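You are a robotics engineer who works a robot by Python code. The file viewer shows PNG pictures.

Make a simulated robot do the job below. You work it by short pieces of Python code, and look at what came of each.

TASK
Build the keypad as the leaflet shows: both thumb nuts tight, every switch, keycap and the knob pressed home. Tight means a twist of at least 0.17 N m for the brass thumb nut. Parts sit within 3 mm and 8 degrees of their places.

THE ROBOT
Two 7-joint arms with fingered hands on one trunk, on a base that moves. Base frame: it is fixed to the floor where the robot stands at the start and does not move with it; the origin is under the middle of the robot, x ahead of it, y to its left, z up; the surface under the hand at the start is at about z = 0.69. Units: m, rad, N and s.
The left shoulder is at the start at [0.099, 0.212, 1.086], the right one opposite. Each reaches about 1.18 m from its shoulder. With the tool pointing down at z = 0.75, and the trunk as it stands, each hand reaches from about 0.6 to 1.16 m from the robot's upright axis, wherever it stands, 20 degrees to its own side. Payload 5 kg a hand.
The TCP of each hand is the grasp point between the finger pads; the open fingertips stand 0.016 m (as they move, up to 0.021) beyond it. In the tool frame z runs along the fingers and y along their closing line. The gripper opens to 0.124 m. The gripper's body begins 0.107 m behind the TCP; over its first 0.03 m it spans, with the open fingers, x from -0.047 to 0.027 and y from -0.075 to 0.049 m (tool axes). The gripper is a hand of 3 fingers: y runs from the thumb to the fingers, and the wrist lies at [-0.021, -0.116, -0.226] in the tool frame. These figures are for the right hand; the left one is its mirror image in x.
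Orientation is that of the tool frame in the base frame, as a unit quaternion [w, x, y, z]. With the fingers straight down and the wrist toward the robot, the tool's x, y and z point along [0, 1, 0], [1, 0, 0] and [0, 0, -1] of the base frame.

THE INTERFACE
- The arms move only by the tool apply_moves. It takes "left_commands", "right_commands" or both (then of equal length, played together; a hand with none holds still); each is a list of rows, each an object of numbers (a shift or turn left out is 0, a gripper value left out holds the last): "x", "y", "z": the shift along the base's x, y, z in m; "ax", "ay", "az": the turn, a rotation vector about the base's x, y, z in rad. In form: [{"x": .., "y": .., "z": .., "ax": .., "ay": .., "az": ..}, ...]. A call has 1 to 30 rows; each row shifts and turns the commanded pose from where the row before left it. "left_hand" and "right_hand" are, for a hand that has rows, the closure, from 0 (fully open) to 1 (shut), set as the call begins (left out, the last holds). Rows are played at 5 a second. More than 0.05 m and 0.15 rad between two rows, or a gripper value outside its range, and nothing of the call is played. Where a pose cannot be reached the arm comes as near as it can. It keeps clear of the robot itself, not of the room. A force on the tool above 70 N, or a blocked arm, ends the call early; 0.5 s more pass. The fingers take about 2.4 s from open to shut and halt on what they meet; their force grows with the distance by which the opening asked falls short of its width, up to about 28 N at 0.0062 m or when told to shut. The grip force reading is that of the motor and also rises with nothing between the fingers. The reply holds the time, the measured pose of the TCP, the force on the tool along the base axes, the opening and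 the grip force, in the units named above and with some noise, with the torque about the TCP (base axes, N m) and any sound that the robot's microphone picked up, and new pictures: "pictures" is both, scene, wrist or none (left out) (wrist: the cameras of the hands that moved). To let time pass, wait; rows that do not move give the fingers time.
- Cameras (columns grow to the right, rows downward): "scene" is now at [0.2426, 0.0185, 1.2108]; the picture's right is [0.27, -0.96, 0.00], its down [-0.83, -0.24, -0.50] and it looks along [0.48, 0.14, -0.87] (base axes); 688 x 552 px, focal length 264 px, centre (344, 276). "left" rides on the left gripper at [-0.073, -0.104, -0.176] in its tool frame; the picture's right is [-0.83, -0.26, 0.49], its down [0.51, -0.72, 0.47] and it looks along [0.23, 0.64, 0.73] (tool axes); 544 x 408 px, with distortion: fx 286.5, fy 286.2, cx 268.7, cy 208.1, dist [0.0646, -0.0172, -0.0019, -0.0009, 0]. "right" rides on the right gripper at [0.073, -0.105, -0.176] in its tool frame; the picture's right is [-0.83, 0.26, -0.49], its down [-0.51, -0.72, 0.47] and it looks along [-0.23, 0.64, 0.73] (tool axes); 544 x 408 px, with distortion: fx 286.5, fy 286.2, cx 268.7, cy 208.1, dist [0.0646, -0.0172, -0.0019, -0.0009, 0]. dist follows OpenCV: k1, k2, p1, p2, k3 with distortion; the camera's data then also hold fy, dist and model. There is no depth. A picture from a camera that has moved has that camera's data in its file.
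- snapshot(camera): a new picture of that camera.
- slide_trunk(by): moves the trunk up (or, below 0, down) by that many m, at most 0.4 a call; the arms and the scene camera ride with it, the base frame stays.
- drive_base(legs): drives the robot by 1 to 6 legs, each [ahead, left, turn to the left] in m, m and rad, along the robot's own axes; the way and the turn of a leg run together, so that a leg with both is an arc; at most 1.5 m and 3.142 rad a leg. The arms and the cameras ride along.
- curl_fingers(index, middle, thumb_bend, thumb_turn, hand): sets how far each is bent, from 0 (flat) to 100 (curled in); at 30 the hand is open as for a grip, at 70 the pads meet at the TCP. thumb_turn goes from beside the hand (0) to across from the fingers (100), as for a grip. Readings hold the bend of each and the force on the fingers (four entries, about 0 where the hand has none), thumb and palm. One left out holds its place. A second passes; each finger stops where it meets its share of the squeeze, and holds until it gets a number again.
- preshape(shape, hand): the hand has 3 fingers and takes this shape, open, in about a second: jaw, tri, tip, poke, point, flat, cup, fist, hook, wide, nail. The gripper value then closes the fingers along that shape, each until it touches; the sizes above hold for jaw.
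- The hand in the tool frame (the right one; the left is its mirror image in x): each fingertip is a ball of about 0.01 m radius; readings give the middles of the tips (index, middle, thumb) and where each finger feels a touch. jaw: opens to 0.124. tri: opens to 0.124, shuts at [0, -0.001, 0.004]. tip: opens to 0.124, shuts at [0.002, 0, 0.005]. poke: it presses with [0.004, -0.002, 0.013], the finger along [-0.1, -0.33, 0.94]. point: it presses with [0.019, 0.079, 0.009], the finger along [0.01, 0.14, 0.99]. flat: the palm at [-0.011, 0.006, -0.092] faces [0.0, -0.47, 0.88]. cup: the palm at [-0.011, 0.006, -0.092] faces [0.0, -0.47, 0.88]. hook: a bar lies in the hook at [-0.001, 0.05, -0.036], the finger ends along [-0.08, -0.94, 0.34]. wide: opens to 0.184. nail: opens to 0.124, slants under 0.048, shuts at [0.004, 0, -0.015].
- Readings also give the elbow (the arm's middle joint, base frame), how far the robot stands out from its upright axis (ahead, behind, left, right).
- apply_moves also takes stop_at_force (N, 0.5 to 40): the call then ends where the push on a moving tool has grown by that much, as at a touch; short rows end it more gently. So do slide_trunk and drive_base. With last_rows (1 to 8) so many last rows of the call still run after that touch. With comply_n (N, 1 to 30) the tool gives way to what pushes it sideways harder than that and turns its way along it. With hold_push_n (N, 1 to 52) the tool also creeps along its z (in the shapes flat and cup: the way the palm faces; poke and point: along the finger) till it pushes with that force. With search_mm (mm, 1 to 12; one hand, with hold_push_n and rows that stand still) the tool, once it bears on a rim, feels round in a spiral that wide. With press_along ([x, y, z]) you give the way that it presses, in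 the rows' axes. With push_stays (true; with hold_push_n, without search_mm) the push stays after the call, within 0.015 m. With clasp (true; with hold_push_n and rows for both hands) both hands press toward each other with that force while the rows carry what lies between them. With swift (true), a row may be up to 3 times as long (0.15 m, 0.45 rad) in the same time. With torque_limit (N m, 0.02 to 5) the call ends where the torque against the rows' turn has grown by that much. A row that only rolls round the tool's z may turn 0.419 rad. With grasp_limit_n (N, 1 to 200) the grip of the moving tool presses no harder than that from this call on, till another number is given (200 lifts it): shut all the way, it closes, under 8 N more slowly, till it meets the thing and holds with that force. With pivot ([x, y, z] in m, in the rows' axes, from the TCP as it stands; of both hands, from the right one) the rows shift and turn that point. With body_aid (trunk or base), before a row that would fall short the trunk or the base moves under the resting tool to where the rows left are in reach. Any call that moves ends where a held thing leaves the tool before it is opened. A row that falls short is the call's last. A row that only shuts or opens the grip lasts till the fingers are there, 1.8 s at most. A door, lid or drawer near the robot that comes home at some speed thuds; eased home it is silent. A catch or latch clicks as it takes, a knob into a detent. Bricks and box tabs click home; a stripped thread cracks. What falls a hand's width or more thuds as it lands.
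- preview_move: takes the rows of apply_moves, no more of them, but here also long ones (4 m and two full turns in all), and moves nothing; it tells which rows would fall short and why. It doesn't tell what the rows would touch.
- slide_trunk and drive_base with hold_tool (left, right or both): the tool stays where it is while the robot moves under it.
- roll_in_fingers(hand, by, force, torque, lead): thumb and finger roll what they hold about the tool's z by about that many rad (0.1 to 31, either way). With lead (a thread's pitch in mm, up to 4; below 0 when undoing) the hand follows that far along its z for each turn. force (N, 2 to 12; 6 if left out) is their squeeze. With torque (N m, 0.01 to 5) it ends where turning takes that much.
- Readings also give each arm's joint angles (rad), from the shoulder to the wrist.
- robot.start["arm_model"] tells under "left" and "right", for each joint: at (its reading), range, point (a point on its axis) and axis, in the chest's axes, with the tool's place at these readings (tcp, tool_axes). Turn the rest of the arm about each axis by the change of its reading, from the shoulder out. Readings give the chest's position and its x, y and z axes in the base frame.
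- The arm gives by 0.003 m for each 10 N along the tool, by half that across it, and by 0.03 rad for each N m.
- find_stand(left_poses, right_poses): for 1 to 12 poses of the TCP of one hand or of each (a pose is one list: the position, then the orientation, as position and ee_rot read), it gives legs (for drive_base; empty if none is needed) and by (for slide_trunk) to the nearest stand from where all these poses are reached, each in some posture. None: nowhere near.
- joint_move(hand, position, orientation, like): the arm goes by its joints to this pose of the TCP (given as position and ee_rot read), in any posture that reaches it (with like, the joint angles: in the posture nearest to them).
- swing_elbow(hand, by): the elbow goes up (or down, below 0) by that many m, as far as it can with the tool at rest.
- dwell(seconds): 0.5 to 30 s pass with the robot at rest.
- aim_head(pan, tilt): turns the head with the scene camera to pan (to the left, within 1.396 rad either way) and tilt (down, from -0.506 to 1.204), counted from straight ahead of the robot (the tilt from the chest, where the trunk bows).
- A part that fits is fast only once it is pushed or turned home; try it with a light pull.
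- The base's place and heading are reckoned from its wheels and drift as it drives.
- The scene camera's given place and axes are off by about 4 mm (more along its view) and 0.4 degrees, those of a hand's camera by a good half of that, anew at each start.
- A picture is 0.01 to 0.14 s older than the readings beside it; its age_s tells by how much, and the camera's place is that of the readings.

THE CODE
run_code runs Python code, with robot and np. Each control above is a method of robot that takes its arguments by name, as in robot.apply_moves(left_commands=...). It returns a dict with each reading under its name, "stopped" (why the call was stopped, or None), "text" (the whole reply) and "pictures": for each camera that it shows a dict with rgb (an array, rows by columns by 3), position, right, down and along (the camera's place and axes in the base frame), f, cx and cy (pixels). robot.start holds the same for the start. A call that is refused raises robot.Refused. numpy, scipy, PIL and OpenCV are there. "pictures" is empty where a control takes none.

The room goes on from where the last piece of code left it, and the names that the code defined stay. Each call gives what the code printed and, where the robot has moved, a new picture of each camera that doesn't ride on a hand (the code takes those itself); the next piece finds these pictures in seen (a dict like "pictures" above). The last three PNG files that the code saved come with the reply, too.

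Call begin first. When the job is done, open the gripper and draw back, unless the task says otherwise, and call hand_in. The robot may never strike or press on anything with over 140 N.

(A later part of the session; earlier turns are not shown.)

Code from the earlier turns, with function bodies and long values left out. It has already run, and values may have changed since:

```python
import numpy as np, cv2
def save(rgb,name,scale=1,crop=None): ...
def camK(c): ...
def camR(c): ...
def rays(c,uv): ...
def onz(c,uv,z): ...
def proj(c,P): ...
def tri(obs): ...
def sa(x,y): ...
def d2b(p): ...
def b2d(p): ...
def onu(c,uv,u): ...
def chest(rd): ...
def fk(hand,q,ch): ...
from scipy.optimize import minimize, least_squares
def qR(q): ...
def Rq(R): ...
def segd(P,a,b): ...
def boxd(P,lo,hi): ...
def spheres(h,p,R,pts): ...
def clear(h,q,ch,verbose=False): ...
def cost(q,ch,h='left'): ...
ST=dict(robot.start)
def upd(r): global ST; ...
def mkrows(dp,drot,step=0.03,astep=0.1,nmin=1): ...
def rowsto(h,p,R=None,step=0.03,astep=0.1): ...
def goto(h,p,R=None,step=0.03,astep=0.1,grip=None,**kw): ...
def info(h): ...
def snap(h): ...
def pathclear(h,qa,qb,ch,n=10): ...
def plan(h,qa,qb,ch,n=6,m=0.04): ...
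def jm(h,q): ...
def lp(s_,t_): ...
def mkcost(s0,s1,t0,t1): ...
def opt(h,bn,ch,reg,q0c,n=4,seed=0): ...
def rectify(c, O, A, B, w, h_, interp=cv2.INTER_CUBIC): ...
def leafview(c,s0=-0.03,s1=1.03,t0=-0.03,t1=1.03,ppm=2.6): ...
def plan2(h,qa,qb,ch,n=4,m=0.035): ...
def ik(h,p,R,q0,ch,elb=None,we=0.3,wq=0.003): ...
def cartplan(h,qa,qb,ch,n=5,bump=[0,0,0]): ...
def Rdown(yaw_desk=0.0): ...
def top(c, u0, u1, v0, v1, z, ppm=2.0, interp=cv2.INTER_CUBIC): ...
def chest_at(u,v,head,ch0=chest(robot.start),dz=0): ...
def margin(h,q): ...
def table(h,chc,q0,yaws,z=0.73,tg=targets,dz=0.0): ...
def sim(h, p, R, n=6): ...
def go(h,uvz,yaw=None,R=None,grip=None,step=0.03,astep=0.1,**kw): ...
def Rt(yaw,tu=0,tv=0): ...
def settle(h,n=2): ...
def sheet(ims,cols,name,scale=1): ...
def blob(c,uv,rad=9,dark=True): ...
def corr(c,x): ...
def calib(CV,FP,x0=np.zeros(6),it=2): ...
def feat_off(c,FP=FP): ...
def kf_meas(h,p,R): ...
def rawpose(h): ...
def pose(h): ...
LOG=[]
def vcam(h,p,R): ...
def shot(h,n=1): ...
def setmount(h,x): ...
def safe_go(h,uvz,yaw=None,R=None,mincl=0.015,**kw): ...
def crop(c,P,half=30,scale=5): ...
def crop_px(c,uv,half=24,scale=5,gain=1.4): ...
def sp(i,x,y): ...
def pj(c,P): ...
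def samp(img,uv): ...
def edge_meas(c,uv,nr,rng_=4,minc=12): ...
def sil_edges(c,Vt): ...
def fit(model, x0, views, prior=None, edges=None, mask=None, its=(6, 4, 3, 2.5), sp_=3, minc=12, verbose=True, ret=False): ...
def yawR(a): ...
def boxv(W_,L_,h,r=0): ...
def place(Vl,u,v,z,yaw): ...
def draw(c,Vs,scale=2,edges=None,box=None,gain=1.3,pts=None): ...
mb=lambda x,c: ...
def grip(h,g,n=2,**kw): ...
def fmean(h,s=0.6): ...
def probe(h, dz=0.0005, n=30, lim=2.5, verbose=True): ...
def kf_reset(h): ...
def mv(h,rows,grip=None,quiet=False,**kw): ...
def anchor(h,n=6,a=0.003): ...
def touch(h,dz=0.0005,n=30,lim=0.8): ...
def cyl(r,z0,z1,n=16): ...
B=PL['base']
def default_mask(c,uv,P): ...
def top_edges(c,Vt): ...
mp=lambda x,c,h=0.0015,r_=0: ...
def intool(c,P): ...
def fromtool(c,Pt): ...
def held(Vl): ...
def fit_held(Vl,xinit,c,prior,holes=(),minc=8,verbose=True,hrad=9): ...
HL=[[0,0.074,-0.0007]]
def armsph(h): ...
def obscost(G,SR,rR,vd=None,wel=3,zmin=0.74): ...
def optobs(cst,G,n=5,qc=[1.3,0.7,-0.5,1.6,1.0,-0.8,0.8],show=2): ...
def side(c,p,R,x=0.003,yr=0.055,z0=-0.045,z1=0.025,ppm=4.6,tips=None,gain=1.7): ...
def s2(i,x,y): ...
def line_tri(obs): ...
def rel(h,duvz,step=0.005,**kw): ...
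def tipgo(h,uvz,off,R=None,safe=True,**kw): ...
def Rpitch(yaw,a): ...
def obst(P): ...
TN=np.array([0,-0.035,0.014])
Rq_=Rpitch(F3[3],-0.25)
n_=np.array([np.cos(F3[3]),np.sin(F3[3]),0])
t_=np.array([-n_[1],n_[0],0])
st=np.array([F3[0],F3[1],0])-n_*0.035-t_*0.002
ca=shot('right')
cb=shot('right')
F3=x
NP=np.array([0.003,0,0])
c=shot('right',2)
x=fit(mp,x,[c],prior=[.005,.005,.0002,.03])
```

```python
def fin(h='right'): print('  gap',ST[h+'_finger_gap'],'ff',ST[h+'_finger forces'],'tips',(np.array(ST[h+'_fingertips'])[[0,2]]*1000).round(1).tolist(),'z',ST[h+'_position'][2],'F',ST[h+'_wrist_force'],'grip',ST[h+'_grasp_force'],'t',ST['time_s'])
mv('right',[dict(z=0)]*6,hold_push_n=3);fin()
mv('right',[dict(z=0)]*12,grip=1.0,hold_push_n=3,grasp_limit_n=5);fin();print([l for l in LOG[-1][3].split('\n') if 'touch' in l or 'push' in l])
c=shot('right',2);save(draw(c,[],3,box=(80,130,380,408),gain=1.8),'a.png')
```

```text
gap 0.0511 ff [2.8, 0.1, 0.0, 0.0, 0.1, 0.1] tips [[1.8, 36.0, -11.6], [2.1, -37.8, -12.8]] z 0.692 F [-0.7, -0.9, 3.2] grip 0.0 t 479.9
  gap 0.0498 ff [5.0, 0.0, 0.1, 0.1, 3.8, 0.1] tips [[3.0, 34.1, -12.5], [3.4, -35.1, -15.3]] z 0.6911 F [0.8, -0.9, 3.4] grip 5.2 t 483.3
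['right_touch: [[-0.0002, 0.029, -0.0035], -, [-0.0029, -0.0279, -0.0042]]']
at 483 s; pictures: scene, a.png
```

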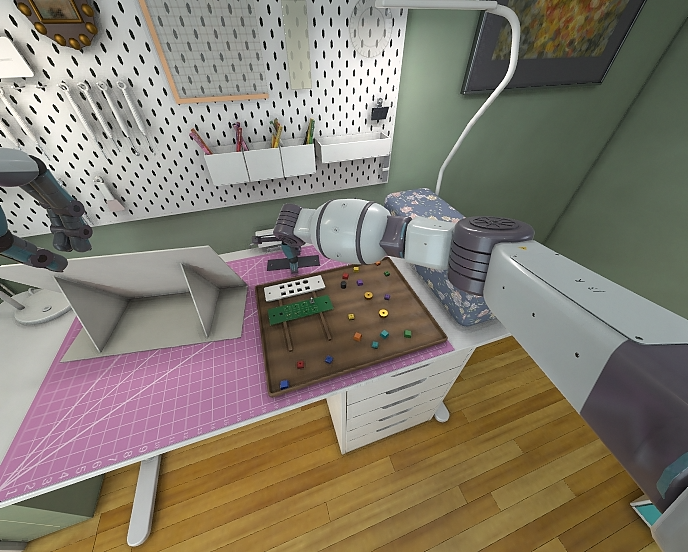

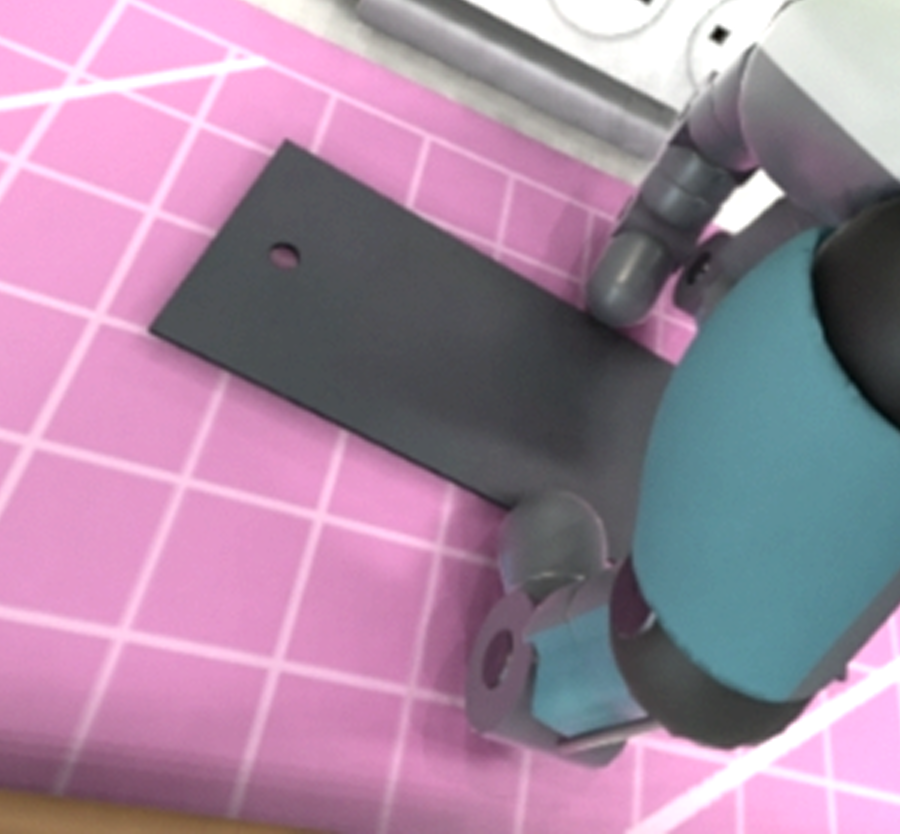

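```python
def tch(h='right'): print('  ',[l for l in LOG[-1][3].split('\n') if l.startswith(h+'_touch')])
p,R=pose('right');a=R[:,0]*-0.02
mv('right',[dict(ax=a[0]/2,ay=a[1]/2,az=a[2]/2)]*2+[dict(z=0)]*3,hold_push_n=4);fin();tch()
for lim in (8,11):
    mv('right',[dict(z=0)]*8,grip=1.0,hold_push_n=4,grasp_limit_n=lim);fin();tch()
c=shot('right',2);save(draw(c,[],3,box=(80,130,380,408),gain=1.8),'a.png')
```

```text
gap 0.0498 ff [4.6, 0.1, 0.1, 0.0, 4.3, 0.0] tips [[3.0, 34.1, -12.5], [3.4, -35.1, -15.3]] z 0.6909 F [-0.8, -0.4, 2.8] grip 5.1 t 484.5
   ['right_touch: [[-0.0009, 0.0284, -0.0044], -, [-0.0034, -0.0286, -0.0038]]']
  gap 0.0498 ff [6.8, 0.0, 0.1, 0.0, 6.1, 0.1] tips [[3.0, 34.1, -12.5], [3.4, -35.1, -15.3]] z 0.691 F [-1.3, -1.0, 3.4] grip 8.0 t 486.3
   ['right_touch: [[-0.0027, 0.0294, -0.0049], -, [-0.0026, -0.0282, -0.0042]]']
  gap 0.0496 ff [9.8, 0.0, 0.0, 0.1, 9.0, 0.0] tips [[3.0, 34.1, -12.5], [3.4, -35.1, -15.3]] z 0.6908 F [-0.6, -0.9, 3.8] grip 11.1 t 488.1
   ['right_touch: [[-0.0015, 0.0292, -0.0037], -, [-0.002, -0.0275, -0.0036]]']
at 488 s; pictures: scene, a.png
```

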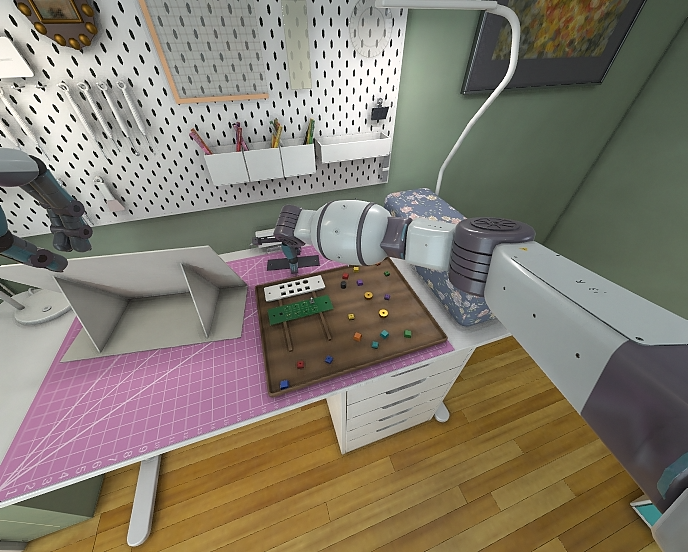

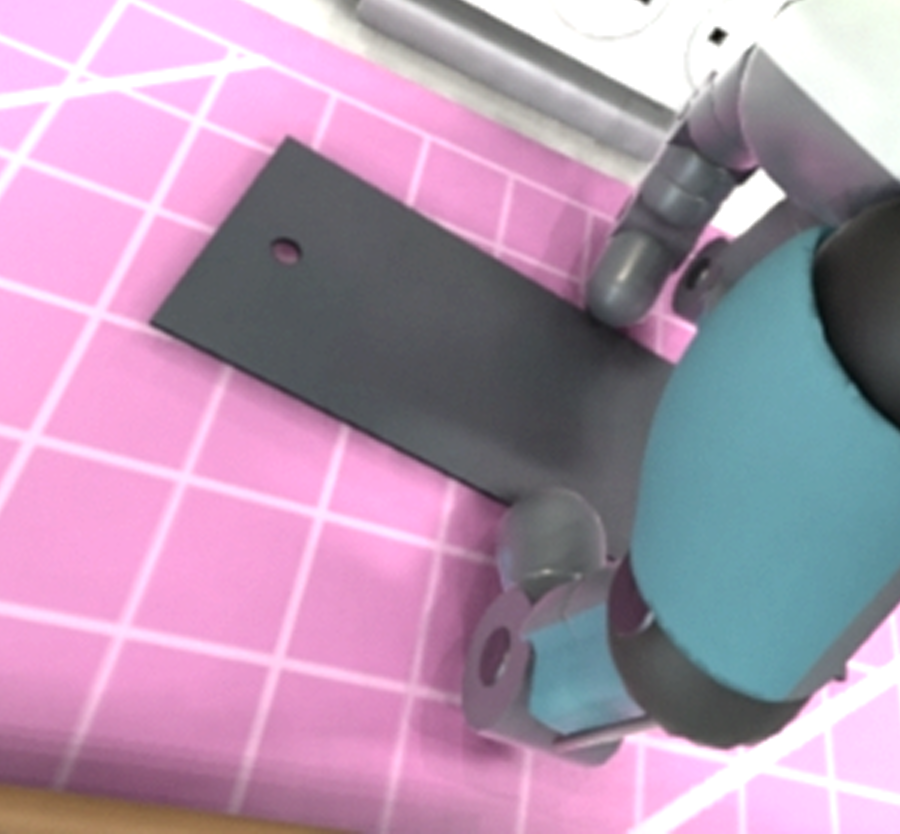

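```python
mv('right',[dict(z=0)]*2,grip=1.0,grasp_limit_n=8)
mv('right',[dict(z=0.0015)]*4+[dict(z=0)]);fin();tch()
Vf=boxv(0.056,0.176,0.002);xa=np.array([0.0034,0,-0.0058,0,0,0]);ims=[]
for i in range(4):
    c=shot('right',2);xb=fit_held(Vf,xa,c,[.002,.002,.001,.03,.05,.03],HL);fin()
    if i in (0,3): ims.append(draw(c,[held(Vf)(xb,c)],2,box=(80,130,380,408),gain=1.8))
    r=upd(robot.dwell(seconds=6))
    if r['stopped']: print(r['stopped']);break
sheet(ims,2,'a.png')
```

```text
gap 0.0501 ff [5.4, 0.0, 0.1, 0.0, 5.4, 0.1] tips [[3.0, 34.1, -12.5], [3.6, -33.6, -15.0]] z 0.6921 F [-0.7, -0.3, -0.6] grip 8.0 t 490.0
   ['right_touch: [[-0.0044, 0.029, -0.0037], -, [-0.0012, -0.027, -0.004]]']
held [ 3.9491 -1.5937 -6.6309 37.4571 -3.4019 27.5173] sd [ 0.15  0.58  1.07 12.24  9.31  3.91] rms 0.14 hole res [-0.16  2.82] [array([175.171 , 210.6507])]
  gap 0.0501 ff [5.4, 0.0, 0.1, 0.0, 5.4, 0.1] tips [[3.0, 34.1, -12.5], [3.6, -33.6, -15.0]] z 0.6921 F [-0.7, -0.3, -0.6] grip 8.0 t 490.0
held [ 3.4872 -1.7715 -6.5255 37.3586 -1.1322 11.6956] sd [ 0.13  0.54  1.02 11.89  9.17  3.79] rms 0.13 hole res [-0.15  3.14] [array([174.8583, 212.1307])]
  gap 0.0501 ff [5.5, 0.0, 0.0, 0.0, 5.4, 0.0] tips [[3.0, 34.1, -12.5], [3.2, -33.8, -15.8]] z 0.692 F [0.1, 0.6, 0.4] grip 7.8 t 496.0
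held [ 3.4844 -1.7984 -6.5744 38.0395 -0.8965 11.6063] sd [ 0.14  0.56  1.06 12.31  9.22  3.8 ] rms 0.13 hole res [-0.16  3.11] [array([174.8748, 212.1518])]
  gap 0.0501 ff [5.6, 0.0, 0.0, 0.0, 5.4, 0.0] tips [[3.0, 34.1, -12.5], [3.2, -33.8, -15.8]] z 0.692 F [-0.2, -0.3, 0.2] grip 8.5 t 502.0
held [ 3.452  -1.9237 -6.7948 40.5956 -0.1389 11.2271] sd [ 0.17  0.68  1.26 14.59  9.59  3.92] rms 0.14 hole res [-0.22  3.12] [array([174.9738, 212.1495])]
  gap 0.0501 ff [5.4, 0.0, 0.0, 0.1, 5.4, 0.0] tips [[3.0, 34.1, -12.5], [3.2, -33.8, -15.8]] z 0.692 F [1.2, -0.2, -0.7] grip 7.9 t 508.0
at 514 s; pictures: scene, a.png
```

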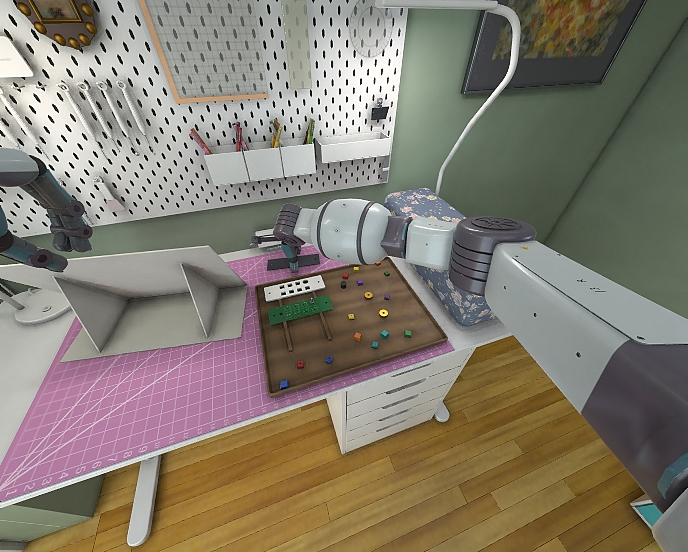

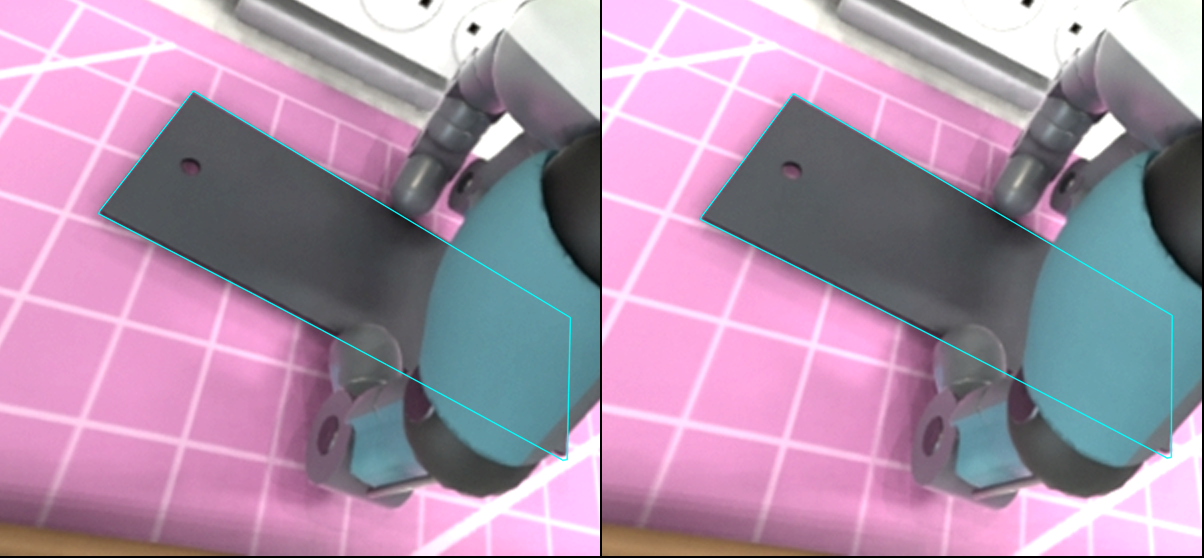

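```python
for l_ in LOG[-4:]: print(l_[2],[x for x in l_[3].split('\n') if x.startswith('right_pos') or x.startswith('right_wrist') or 'push' in x or 'crept' in x])
print(LOG[-3][3][-400:])
mv('right',[dict(z=0.0015)]*4+[dict(z=0)]);fin();tch();ims=[]
for i in range(4):
    c=shot('right',2);xb=fit_held(Vf,xa,c,[.002,.002,.001,.03,.05,.03]);fin()
    if i in (0,3): ims.append(draw(c,[held(Vf)(xb,c)],2,box=(80,130,380,408),gain=1.8))
    r=upd(robot.dwell(seconds=6))
    if r['stopped']: print(r['stopped']);break
sheet(ims,2,'a.png')
```

```text
{'hold_push_n': 4, 'grasp_limit_n': 8} ['right_position: [0.7602, 0.2715, 0.691]', 'right_wrist_force: [-1.3, -1.0, 3.4]']
{'hold_push_n': 4, 'grasp_limit_n': 11} ['right_position: [0.7603, 0.2713, 0.6908]', 'right_wrist_force: [-0.6, -0.9, 3.8]']
{'grasp_limit_n': 8} ['right_position: [0.7603, 0.2712, 0.6909]', 'right_wrist_force: [-1.5, -0.2, 3.4]']
{} ['right_position: [0.7584, 0.2708, 0.6921]', 'right_wrist_force: [-0.7, -0.3, -0.6]']
73]
right_elbow: [0.4247, -0.1473, 0.995]
right joints allow a turn about the tool's z of: [1.396, -1.571]
trunk travel left (down, up): [-0.325, 0.239]
robot x, y, heading: [-0.1766, 0.0536, 0.255]
stands out: [1.042, 0.29, 0.741, 0.425]
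chest position: [-0.105, 0.0723, 1.1446]
chest axes: [[0.8045, 0.2089, -0.5559], [-0.2513, 0.9679, 0.0], [0.5381, 0.1397, 0.8312]]
head pan, tilt: [-0.248, 0.75]
  gap 0.0501 ff [5.9, 0.0, 0.0, 0.1, 5.7, 0.0] tips [[3.0, 34.1, -12.5], [2.1, -33.9, -14.7]] z 0.6982 F [-0.4, 0.6, -0.6] grip 7.9 t 515.1
   ['right_touch: [[-0.0034, 0.0293, -0.0038], -, [-0.0032, -0.0279, -0.0053]]']
held [  3.4831   0.3865  -5.6184  56.9296 -50.5476  -4.3602] sd [ 0.21  0.58  0.98 14.09 11.93  4.3 ] rms 0.45 hole res [] []
  gap 0.0501 ff [5.9, 0.0, 0.0, 0.1, 5.7, 0.0] tips [[3.0, 34.1, -12.5], [2.1, -33.9, -14.7]] z 0.6982 F [-0.4, 0.6, -0.6] grip 7.9 t 515.1
held [  4.2472   0.8552  -6.3342  25.2893 -85.055    5.9112] sd [ 0.31  0.64  1.1  17.98 15.99  5.27] rms 0.51 hole res [] []
  gap 0.0501 ff [5.1, 0.1, 0.0, 0.0, 5.2, 0.0] tips [[3.0, 34.1, -12.5], [3.0, -34.0, -15.1]] z 0.6981 F [-0.5, 0.5, -0.5] grip 8.1 t 521.1
held [  4.0796   0.7445  -6.0417  36.6285 -73.3386   6.1866] sd [ 0.29  0.6   0.99 17.16 15.77  4.88] rms 0.52 hole res [] []
  gap 0.0501 ff [5.2, 0.0, 0.0, 0.1, 5.2, 0.1] tips [[3.0, 34.1, -12.5], [3.0, -34.0, -15.1]] z 0.6981 F [-0.7, -0.9, -0.5] grip 7.9 t 527.1
held [  4.5854  -0.4783  -6.8655  -1.0249 -88.6296  15.1132] sd [ 0.35  0.7   1.3  19.68 16.54  5.7 ] rms 0.51 hole res [] []
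  gap 0.0501 ff [5.3, 0.0, 0.0, 0.0, 5.4, 0.0] tips [[3.0, 34.1, -12.5], [2.9, -35.7, -14.0]] z 0.6981 F [0.2, -0.8, -0.1] grip 8.5 t 533.1
at 539 s; pictures: scene, a.png
```

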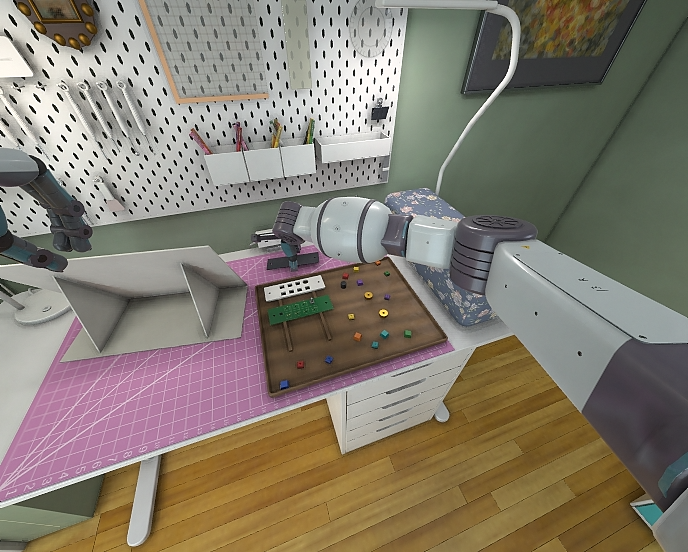

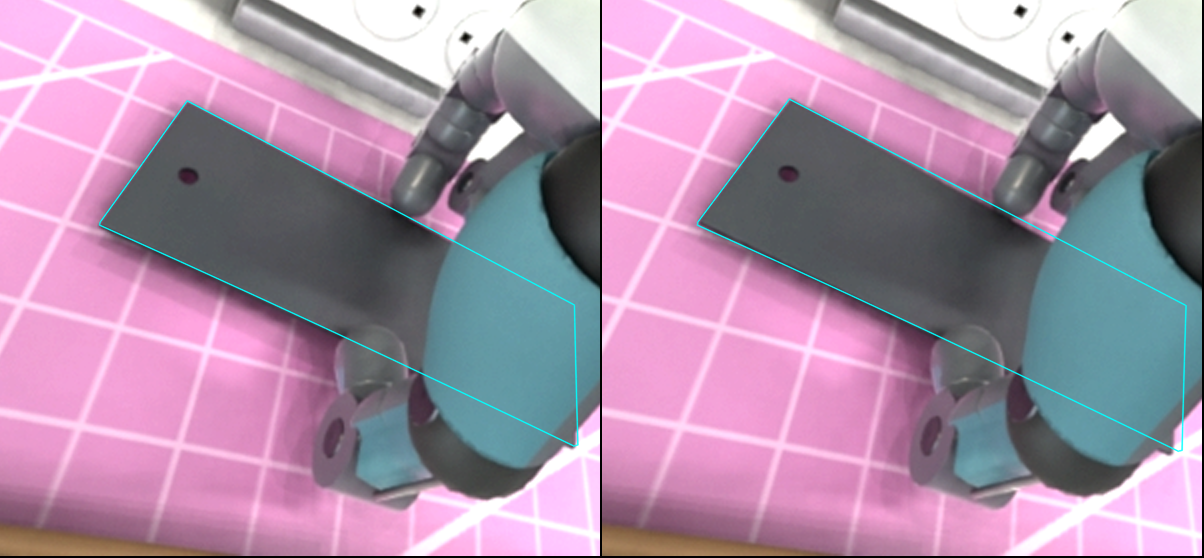

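```python
mv('right',[dict(z=-0.0015)]*4+[dict(z=0)]);fin()
grip('right',0.57,5);fin();mv('right',[dict(z=0.005)]*2+[dict(z=0.01)]*4);kf_reset('right');anchor('right',8)
upd(robot.preshape(shape='jaw',hand='right'));grip('right',0.72,8);fin()
safe_go('right',[0.80,-0.05,0.755],-0.1);settle('right');c=shot('right',2)
F3=fit(mp,[0.807,0.018,0.6965,-0.17],[c],prior=[.02,.02,.0003,.1],its=(10,6,4,2.5))
JP=np.array([-0.002,0,0])
tipgo('right',[F3[0],F3[1],0.735],JP,Rdown(F3[3]));tipgo('right',[F3[0],F3[1],0.716],JP,Rdown(F3[3]),safe=False,step=0.005)
o=touch('right',0.0007,16,1.0);fin();tch();print(ST['right_fingertips'])
c=shot('right',2);x=fit(mp,F3,[c],prior=[.005,.005,.0002,.03]);print(intool(c,d2b(x[:3])))
save(draw(c,[mp(x,c)],3,box=(80,130,380,408)),'a.png')
```

```text
gap 0.0501 ff [6.1, 0.0, 0.1, 0.1, 6.0, 0.1] tips [[3.0, 34.1, -12.5], [3.3, -34.0, -14.7]] z 0.6949 F [-0.4, 0.8, 0.0] grip 7.6 t 540.2
  gap 0.0528 ff [0.0, 0.1, 0.0, 0.1, 0.3, 0.0] tips [[3.2, 36.2, -10.6], [2.2, -36.9, -12.5]] z 0.6951 F [0.5, 0.0, 0.2] grip 0.0 t 541.6
  gap 0.0346 ff [0.0, 0.0, 0.1, 0.1, 0.0, 0.0] tips [[8.9, 26.5, 4.9], [0.9, -28.0, 4.1]] z 0.7445 F [-0.2, -0.2, 0.3] grip 0.0 t 551.6
fit n 155 med|e| 0.05 inl 0.99 [ 0.8063  0.019   0.6978 -0.1845]
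[(0.7144, 0.2), (0.7135, 0.2), (0.7127, 0.6), (0.712, 0.0), (0.7114, 1.6)] [1.6 0.  0.  0.  0.  0. ]
  gap 0.0349 ff [1.6, 0.0, 0.0, 0.0, 0.0, 0.0] tips [[8.9, 26.5, 4.9], [0.9, -28.0, 4.1]] z 0.7118 F [0.2, 0.2, 1.6] grip 0.0 t 558.3
   ['right_touch: [[0.0133, 0.0272, 0.0158], -, -]']
[[0.0089, 0.0265, 0.0049], [-0.0159, 0.0276, 0.0048], [0.0009, -0.028, 0.0041]]
fit n 71 med|e| 0.05 inl 1.00 [ 0.8058  0.0189  0.697  -0.1863]
[-0.0021 -0.0004  0.0144]
at 558 s; pictures: scene, a.png
```

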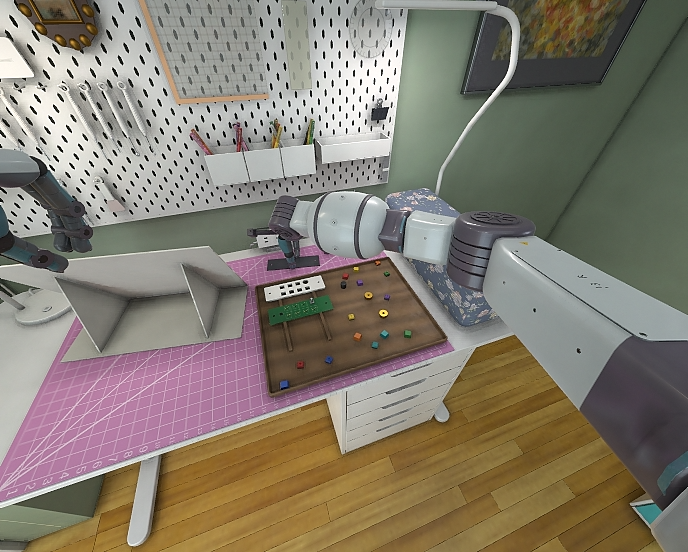

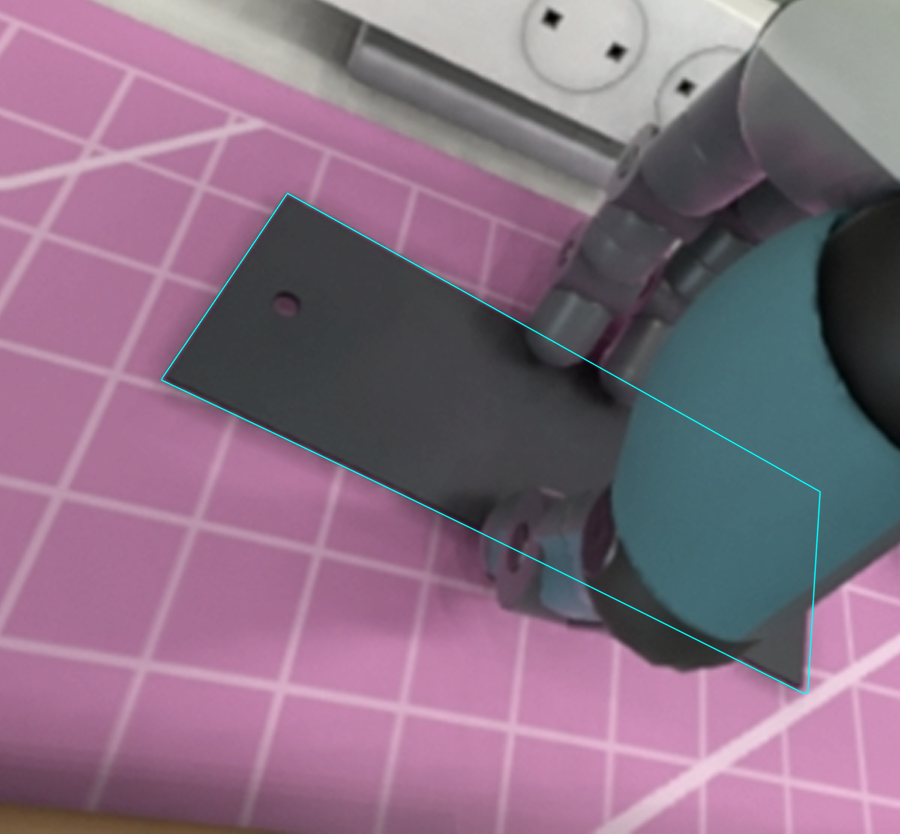

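```python
mv('right',[dict(z=0.003)]);grip('right',0.655,5);fin()
o=touch('right',0.0007,16,1.0);fin();tch()
mv('right',[dict(z=-0.001),dict(z=0)]);fin();tch()
mv('right',[dict(z=-0.001),dict(z=0)]);fin();tch()
mv('right',[dict(z=0)]*10,grip=1.0,grasp_limit_n=6);fin();tch();print(ST['right_fingertips'])
c=shot('right',2);x=fit(mp,F3,[c],prior=[.005,.005,.0002,.03]);print(intool(c,d2b(x[:3])))
save(draw(c,[mp(x,c)],3,box=(80,130,380,408)),'a.png')
```

```text
gap 0.0414 ff [0.0, 0.1, 0.0, 0.0, 0.1, 0.0] tips [[8.9, 31.1, 6.1], [-0.2, -31.8, 4.0]] z 0.7146 F [1.1, -0.6, -0.4] grip 0.1 t 560.2
[(0.7137, 0.3), (0.713, 0.2), (0.7122, 0.1), (0.7115, 0.9), (0.7108, 2.3)] [0.  2.2 0.1 0.  0.  0.1]
  gap 0.0418 ff [0.0, 2.2, 0.1, 0.0, 0.0, 0.1] tips [[8.9, 31.1, 6.1], [-0.2, -31.8, 4.0]] z 0.7117 F [0.2, -0.1, 2.8] grip 0.1 t 562.7
   ['right_touch: [-, [-0.0094, 0.0282, 0.0158], -]']
  gap 0.0422 ff [0.0, 3.5, 0.0, 0.1, 0.0, 0.1] tips [[8.9, 31.1, 6.1], [-0.2, -31.8, 4.0]] z 0.712 F [0.2, 0.0, 2.7] grip 0.0 t 563.2
   ['right_touch: [-, [-0.011, 0.0286, 0.0165], -]']
  gap 0.0424 ff [0.0, 4.3, 0.0, 0.1, 0.0, 0.0] tips [[8.9, 31.1, 6.1], [-0.2, -31.8, 4.0]] z 0.7116 F [0.7, -0.7, 3.9] grip 0.0 t 563.9
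   ['right_touch: [-, [-0.0105, 0.0279, 0.0159], -]']
  gap 0.0217 ff [2.1, 0.0, 0.0, 0.0, 4.6, 0.0] tips [[9.5, 26.4, 4.8], [-0.7, -21.7, 2.5]] z 0.7116 F [-0.4, 0.0, 3.3] grip 5.6 t 566.8
   ['right_touch: [[0.0129, 0.0269, 0.0164], -, [0.0049, -0.0263, 0.0145]]']
[[0.0095, 0.0264, 0.0048], [-0.0158, 0.0084, 0.0045], [-0.0007, -0.0217, 0.0025]]
fit n 72 med|e| 0.05 inl 1.00 [ 0.8028  0.0188  0.6959 -0.1654]
[-0.0028 -0.0031  0.013 ]
at 567 s; pictures: scene, a.png
```

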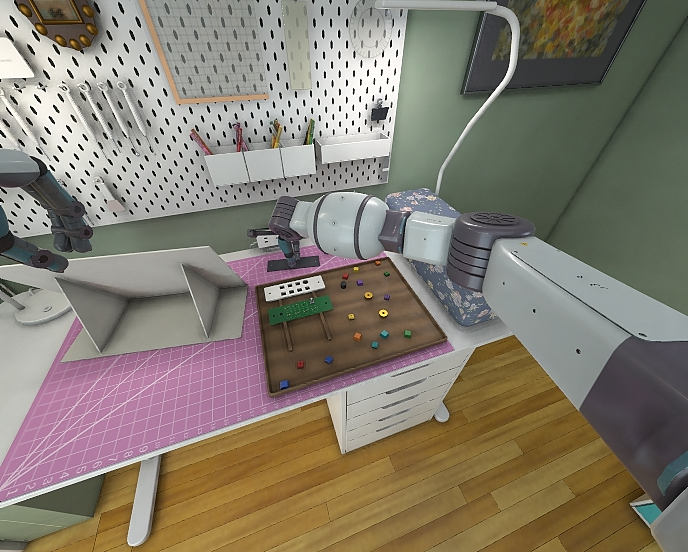

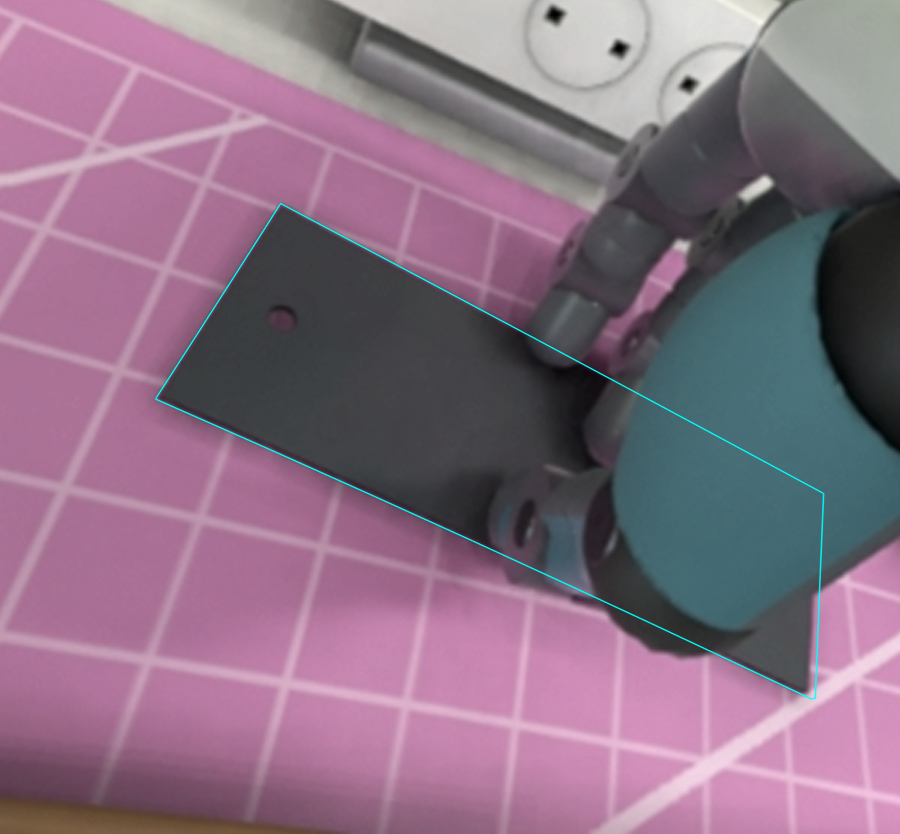

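```python
grip('right',0.58,3,grasp_limit_n=6);mv('right',[dict(z=0.003)]*2);settle('right',4);fin()
c=shot('right',2);F3=fit(mp,x,[c],prior=[.005,.005,.0002,.03])
tipgo('right',[F3[0],F3[1],0.713],JP,Rdown(F3[3]),safe=False,step=0.005)
o=touch('right',0.0007,16,1.0);fin();tch()
mv('right',[dict(z=-0.0015),dict(z=0)]);fin();tch()
mv('right',[dict(z=-0.001),dict(z=0)]);fin();tch()
mv('right',[dict(z=0)]*10,grip=1.0,grasp_limit_n=6);fin();tch();print(ST['right_fingertips'])
c=shot('right',2);x=fit(mp,F3,[c],prior=[.005,.005,.0002,.03]);print(intool(c,d2b(x[:3])))
save(draw(c,[mp(x,c)],3,box=(80,130,380,408)),'a.png')
```

```text
gap 0.0519 ff [0.0, 0.0, 0.1, 0.0, 0.1, 0.1] tips [[8.8, 35.8, 5.2], [0.6, -36.6, 4.6]] z 0.7156 F [0.1, 0.3, -0.1] grip 0.0 t 570.4
fit n 76 med|e| 0.04 inl 1.00 [ 0.7992  0.0194  0.6981 -0.1521]
[(0.7114, 0.3), (0.7107, 0.3), (0.71, 0.0), (0.7093, 1.0), (0.7086, 2.2)] [0.  0.  0.  0.1 2.1 0. ]
  gap 0.0529 ff [0.0, 0.0, 0.0, 0.1, 2.1, 0.0] tips [[8.9, 35.6, 4.4], [0.6, -36.6, 4.6]] z 0.7092 F [0.5, -0.3, 1.9] grip 0.1 t 574.2
   ['right_touch: [-, -, [0.005, -0.0421, 0.0157]]']
  gap 0.0515 ff [2.6, 0.1, 0.1, 0.0, 1.0, 0.0] tips [[9.6, 35.0, 5.0], [0.6, -36.6, 4.6]] z 0.7093 F [-0.6, -0.5, 4.0] grip 0.0 t 574.7
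   ['right_touch: [[0.0142, 0.0364, 0.0161], -, [0.005, -0.0422, 0.0161]]']
  gap 0.0533 ff [0.1, 0.0, 0.0, 0.1, 6.4, 0.0] tips [[8.6, 35.9, 4.0], [0.6, -36.6, 4.6]] z 0.709 F [0.7, -0.1, 7.2] grip 0.1 t 575.6
   ['right_touch: [-, -, [0.0051, -0.0419, 0.0158]]']
  gap 0.0318 ff [9.0, 2.7, 0.1, 0.1, 6.5, 0.1] tips [[8.8, 24.7, 6.3], [-0.5, -28.0, 3.9]] z 0.7097 F [3.7, 1.1, 7.5] grip 5.9 t 577.7
   ['right_touch: [[0.0106, 0.0248, 0.015], [-0.0216, 0.0263, 0.0146], [-0.007, -0.0308, 0.0149]]']
[[0.0088, 0.0247, 0.0063], [-0.0159, 0.0297, 0.0043], [-0.0005, -0.028, 0.0039]]
fit n 38 med|e| 0.09 inl 0.82 [ 0.7973  0.0195  0.6981 -0.1538]
[-0.0024 -0.0018  0.008 ]
at 578 s; pictures: scene, a.png
```

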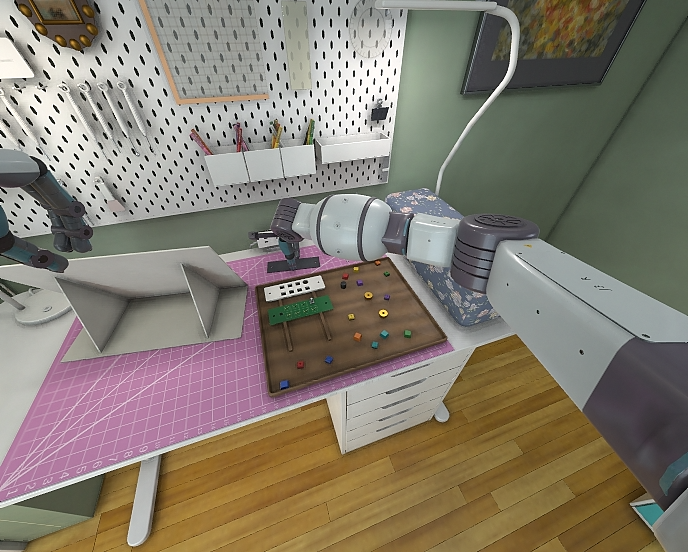

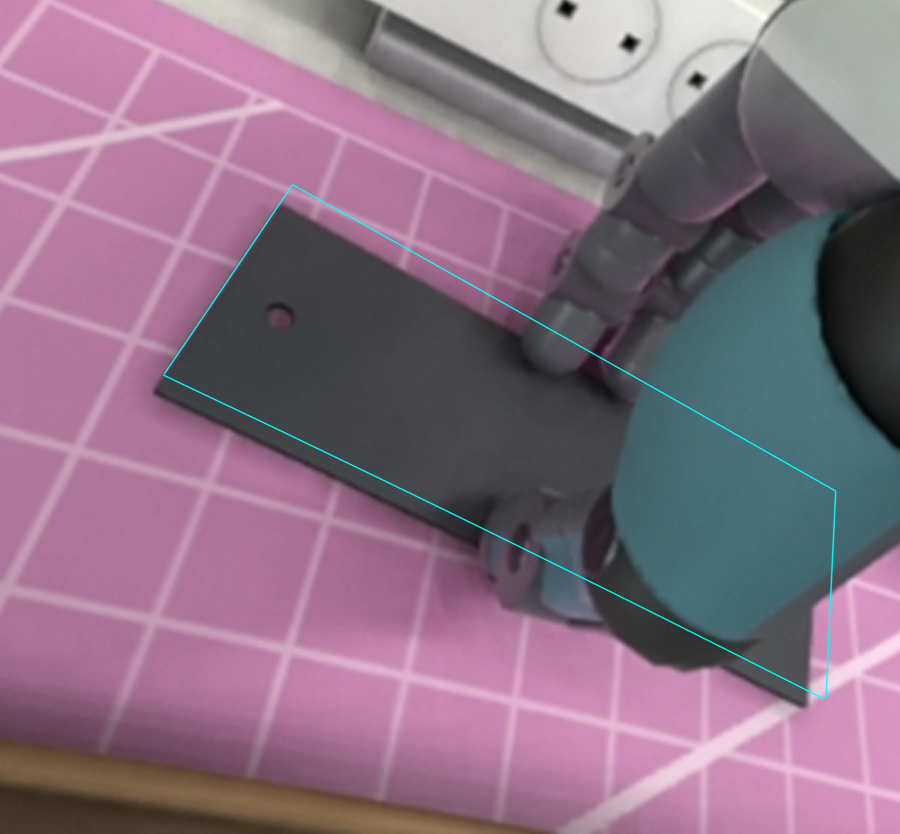

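```python
def jawmask(c,uv,P):
    return default_mask(c,uv,P)|((uv[:,0]>332)&(uv[:,1]>343)&(uv[:,0]+uv[:,1]*1.3>792))
r=mv('right',[dict(z=0.0015)]*7+[dict(z=0)]);fin();tch();ims=[]
xa=np.array([-0.002,-0.003,0.013,0,0,0])
def fit_held(Vl,xinit,c,prior,holes=(),minc=8,verbose=True,hrad=9,mask=None,its=(8,5,3,2.5)):
    mh=held(Vl);x,data,e=fit(mh,xinit,[c],prior=np.array(prior)*2,minc=minc,verbose=False,ret=True,mask=mask,its=its)
    hm=held(np.array(holes)) if len(holes) else None
    hb=[blob(c,uv,hrad) for uv in pj(c,hm(x,c))] if hm else []
    _,A,B_,T,nr,m=data[0]
    def f(x):
        Vt=mh(x,c);e=((pj(c,Vt[A]*(1-T)+Vt[B_]*T)-m)*nr).sum(1)/0.4
        eh=[(pj(c,P)[0]-b)/0.15 for P,b in zip(hm(x,c),hb) if b is not None] if hm else []
        return np.r_[e,np.ravel(eh),(x-xinit)/np.array(prior)]
    o=least_squares(f,x,loss='soft_l1',f_scale=1.0,x_scale=np.minimum(prior,0.01))
    sd=np.sqrt(np.diag(np.linalg.inv(o.jac.T@o.jac)))
    if verbose: print('held',(o.x*1000).round(2),'sd',(sd*1000).round(2),'n',len(A),'rms',np.sqrt(np.mean((o.fun[:len(A)]*0.4)**2)).round(2),'hole res',(o.fun[len(A):-6]*0.15).round(2))
    return o.x
if not r['stopped']:
  for i in range(4):
    c=shot('right',2);xb=fit_held(Vf,xa,c,[.002,.002,.001,.02,.05,.03],mask=jawmask);fin();print(ST['right_fingertips'])
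    if i in (0,3): ims.append(draw(c,[held(Vf)(xb,c)],2,box=(80,130,380,408),gain=1.8))
    r=upd(robot.dwell(seconds=8))
    if r['stopped']: print(r['stopped']);break
  sheet(ims,2,'a.png')
```

```text
gap 0.0316 ff [5.4, 2.2, 0.0, 0.1, 7.1, 0.0] tips [[8.8, 24.7, 6.3], [-1.7, -27.9, 3.4]] z 0.7163 F [-0.4, 1.1, -0.4] grip 6.0 t 579.4
   ['right_touch: [[0.0116, 0.0249, 0.0164], [-0.0218, 0.0256, 0.0147], [-0.0077, -0.0306, 0.0147]]']
held [-2.1  -3.97 14.12 48.29  7.76 -5.38] sd [ 0.08  0.28  0.44 10.41  8.58  3.43] n 87 rms 0.47 hole res []
  gap 0.0316 ff [5.4, 2.2, 0.0, 0.1, 7.1, 0.0] tips [[8.8, 24.7, 6.3], [-1.7, -27.9, 3.4]] z 0.7163 F [-0.4, 1.1, -0.4] grip 6.0 t 579.4
[[0.0088, 0.0247, 0.0063], [-0.0159, 0.0297, 0.0043], [-0.0017, -0.0279, 0.0034]]
held [-2.1  -4.04 14.09 46.4   7.82 -5.39] sd [ 0.09  0.28  0.45 10.7   8.74  3.47] n 87 rms 0.6 hole res []
  gap 0.0316 ff [5.4, 2.1, 0.1, 0.0, 7.0, 0.0] tips [[8.8, 24.7, 6.3], [-1.7, -27.9, 3.4]] z 0.7161 F [-0.7, 0.2, -0.1] grip 6.2 t 587.4
[[0.0088, 0.0247, 0.0063], [-0.0159, 0.0297, 0.0043], [-0.0017, -0.0279, 0.0034]]
held [-2.05 -4.47 13.9  -2.14 -1.29 -9.1 ] sd [ 0.08  0.24  0.41 10.93  8.3   3.1 ] n 87 rms 0.62 hole res []
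  gap 0.0316 ff [5.4, 2.2, 0.0, 0.1, 7.1, 0.0] tips [[8.8, 24.7, 6.3], [-1.7, -27.9, 3.4]] z 0.7161 F [-0.2, -1.0, -0.5] grip 6.2 t 595.4
[[0.0088, 0.0247, 0.0063], [-0.0159, 0.0297, 0.0043], [-0.0017, -0.0279, 0.0034]]
held [-2.05 -4.52 13.86 -4.27 -1.1  -9.65] sd [ 0.08  0.24  0.41 10.94  8.29  3.08] n 88 rms 0.56 hole res []
  gap 0.0316 ff [5.4, 2.1, 0.1, 0.1, 7.1, 0.0] tips [[8.8, 24.7, 6.3], [-1.7, -27.9, 3.4]] z 0.7161 F [-0.3, -0.2, -0.7] grip 6.2 t 603.4
[[0.0088, 0.0247, 0.0063], [-0.0159, 0.0297, 0.0043], [-0.0017, -0.0279, 0.0034]]
at 611 s; pictures: scene, a.png
```

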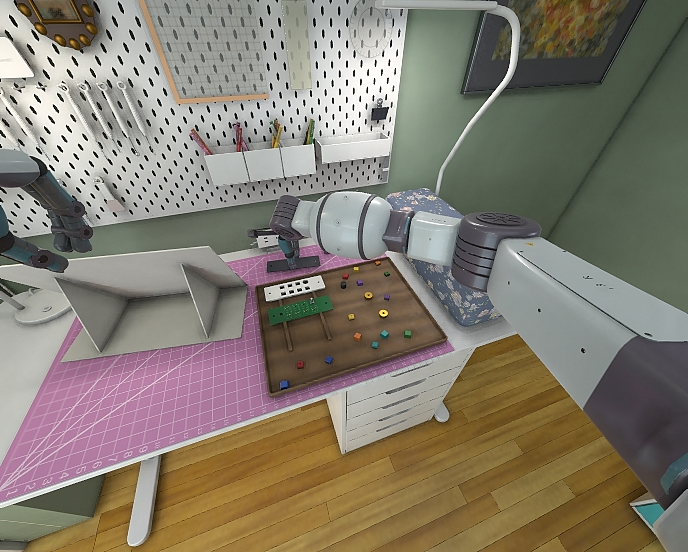

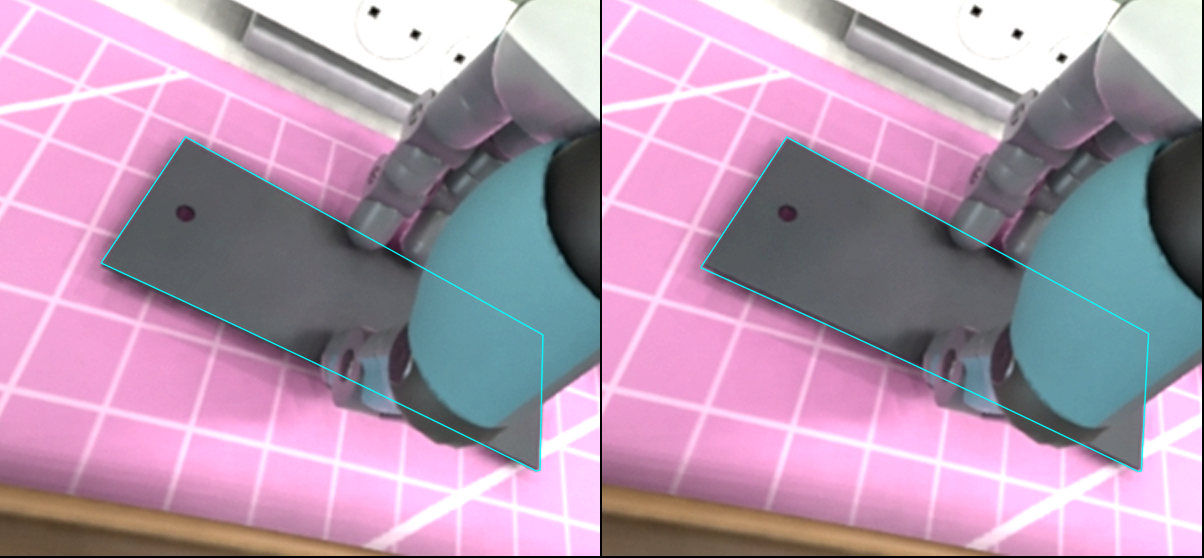

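```python
Vf=boxv(0.056,0.176,0.0023);xa=xb.copy();PR=[.001,.001,.001,.015,.02,.02]
for i in range(2):
    rel('right',[0.02,0,0],0.007);rel('right',[-0.02,0.02,0],0.007);r=rel('right',[0,-0.02,0],0.007)
settle('right');fin();c=shot('right',2);xb=fit_held(Vf,xa,c,PR,mask=jawmask,its=(3,2.5))
if ST['right_finger_gap']>0.029 and np.abs(xb-xa)[:3].max()<0.001:
    rel('right',[0,0,0.04],0.005);kf_reset('right');anchor('right',6,0.002);fin()
    safe_go('right',[B[0]+0.003,B[1],0.757],B[3],step=0.008,mincl=0.01);anchor('right',6,0.002);settle('right');fin();info('right')
    c4=shot('right',2);xb=fit_held(Vf,xa,c4,PR,mask=jawmask,its=(3,2.5))
    save(draw(c4,[held(Vf)(xb,c4)],3,box=(80,130,380,408),gain=1.8),'a.png')
```

```text
gap 0.0316 ff [5.0, 2.2, 0.0, 0.0, 7.0, 0.1] tips [[8.8, 24.7, 6.3], [-1.7, -27.9, 3.4]] z 0.717 F [0.5, 0.0, -1.3] grip 5.9 t 618.6
held [ -2.1   -4.5   14.02  -4.53  -4.67 -13.4 ] sd [0.08 0.19 0.33 9.05 6.75 2.55] n 88 rms 0.36 hole res []
  gap 0.0316 ff [4.9, 2.3, 0.0, 0.0, 7.0, 0.0] tips [[8.8, 24.7, 6.3], [-1.7, -27.9, 3.4]] z 0.7564 F [0.3, 1.0, 0.3] grip 5.5 t 623.9
  gap 0.0316 ff [4.8, 2.4, 0.0, 0.0, 7.0, 0.0] tips [[8.8, 24.7, 6.3], [-1.7, -27.9, 3.4]] z 0.757 F [-0.4, -0.1, -0.7] grip 6.4 t 633.4
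right t 633.4 desk [ 0.8379 -0.1851  0.7562] base [0.8532 0.091  0.7562] F [-0.4, -0.1, -0.7] gap 0.0316 ff [4.8, 2.4, 0.0, 0.0, 7.0, 0.0] elbow [ 0.3199 -0.3639  1.0392] q [1.923, 0.571, -1.475, 1.147, 0.929, -0.986, 0.841] (np.float64(0.019), 'peg', 'hand')
held [ -1.91  -4.04  14.71   8.48 -13.33  -9.83] sd [ 0.09  0.23  0.39 10.58  8.22  3.04] n 89 rms 0.21 hole res []
at 633 s; pictures: scene, a.png
```

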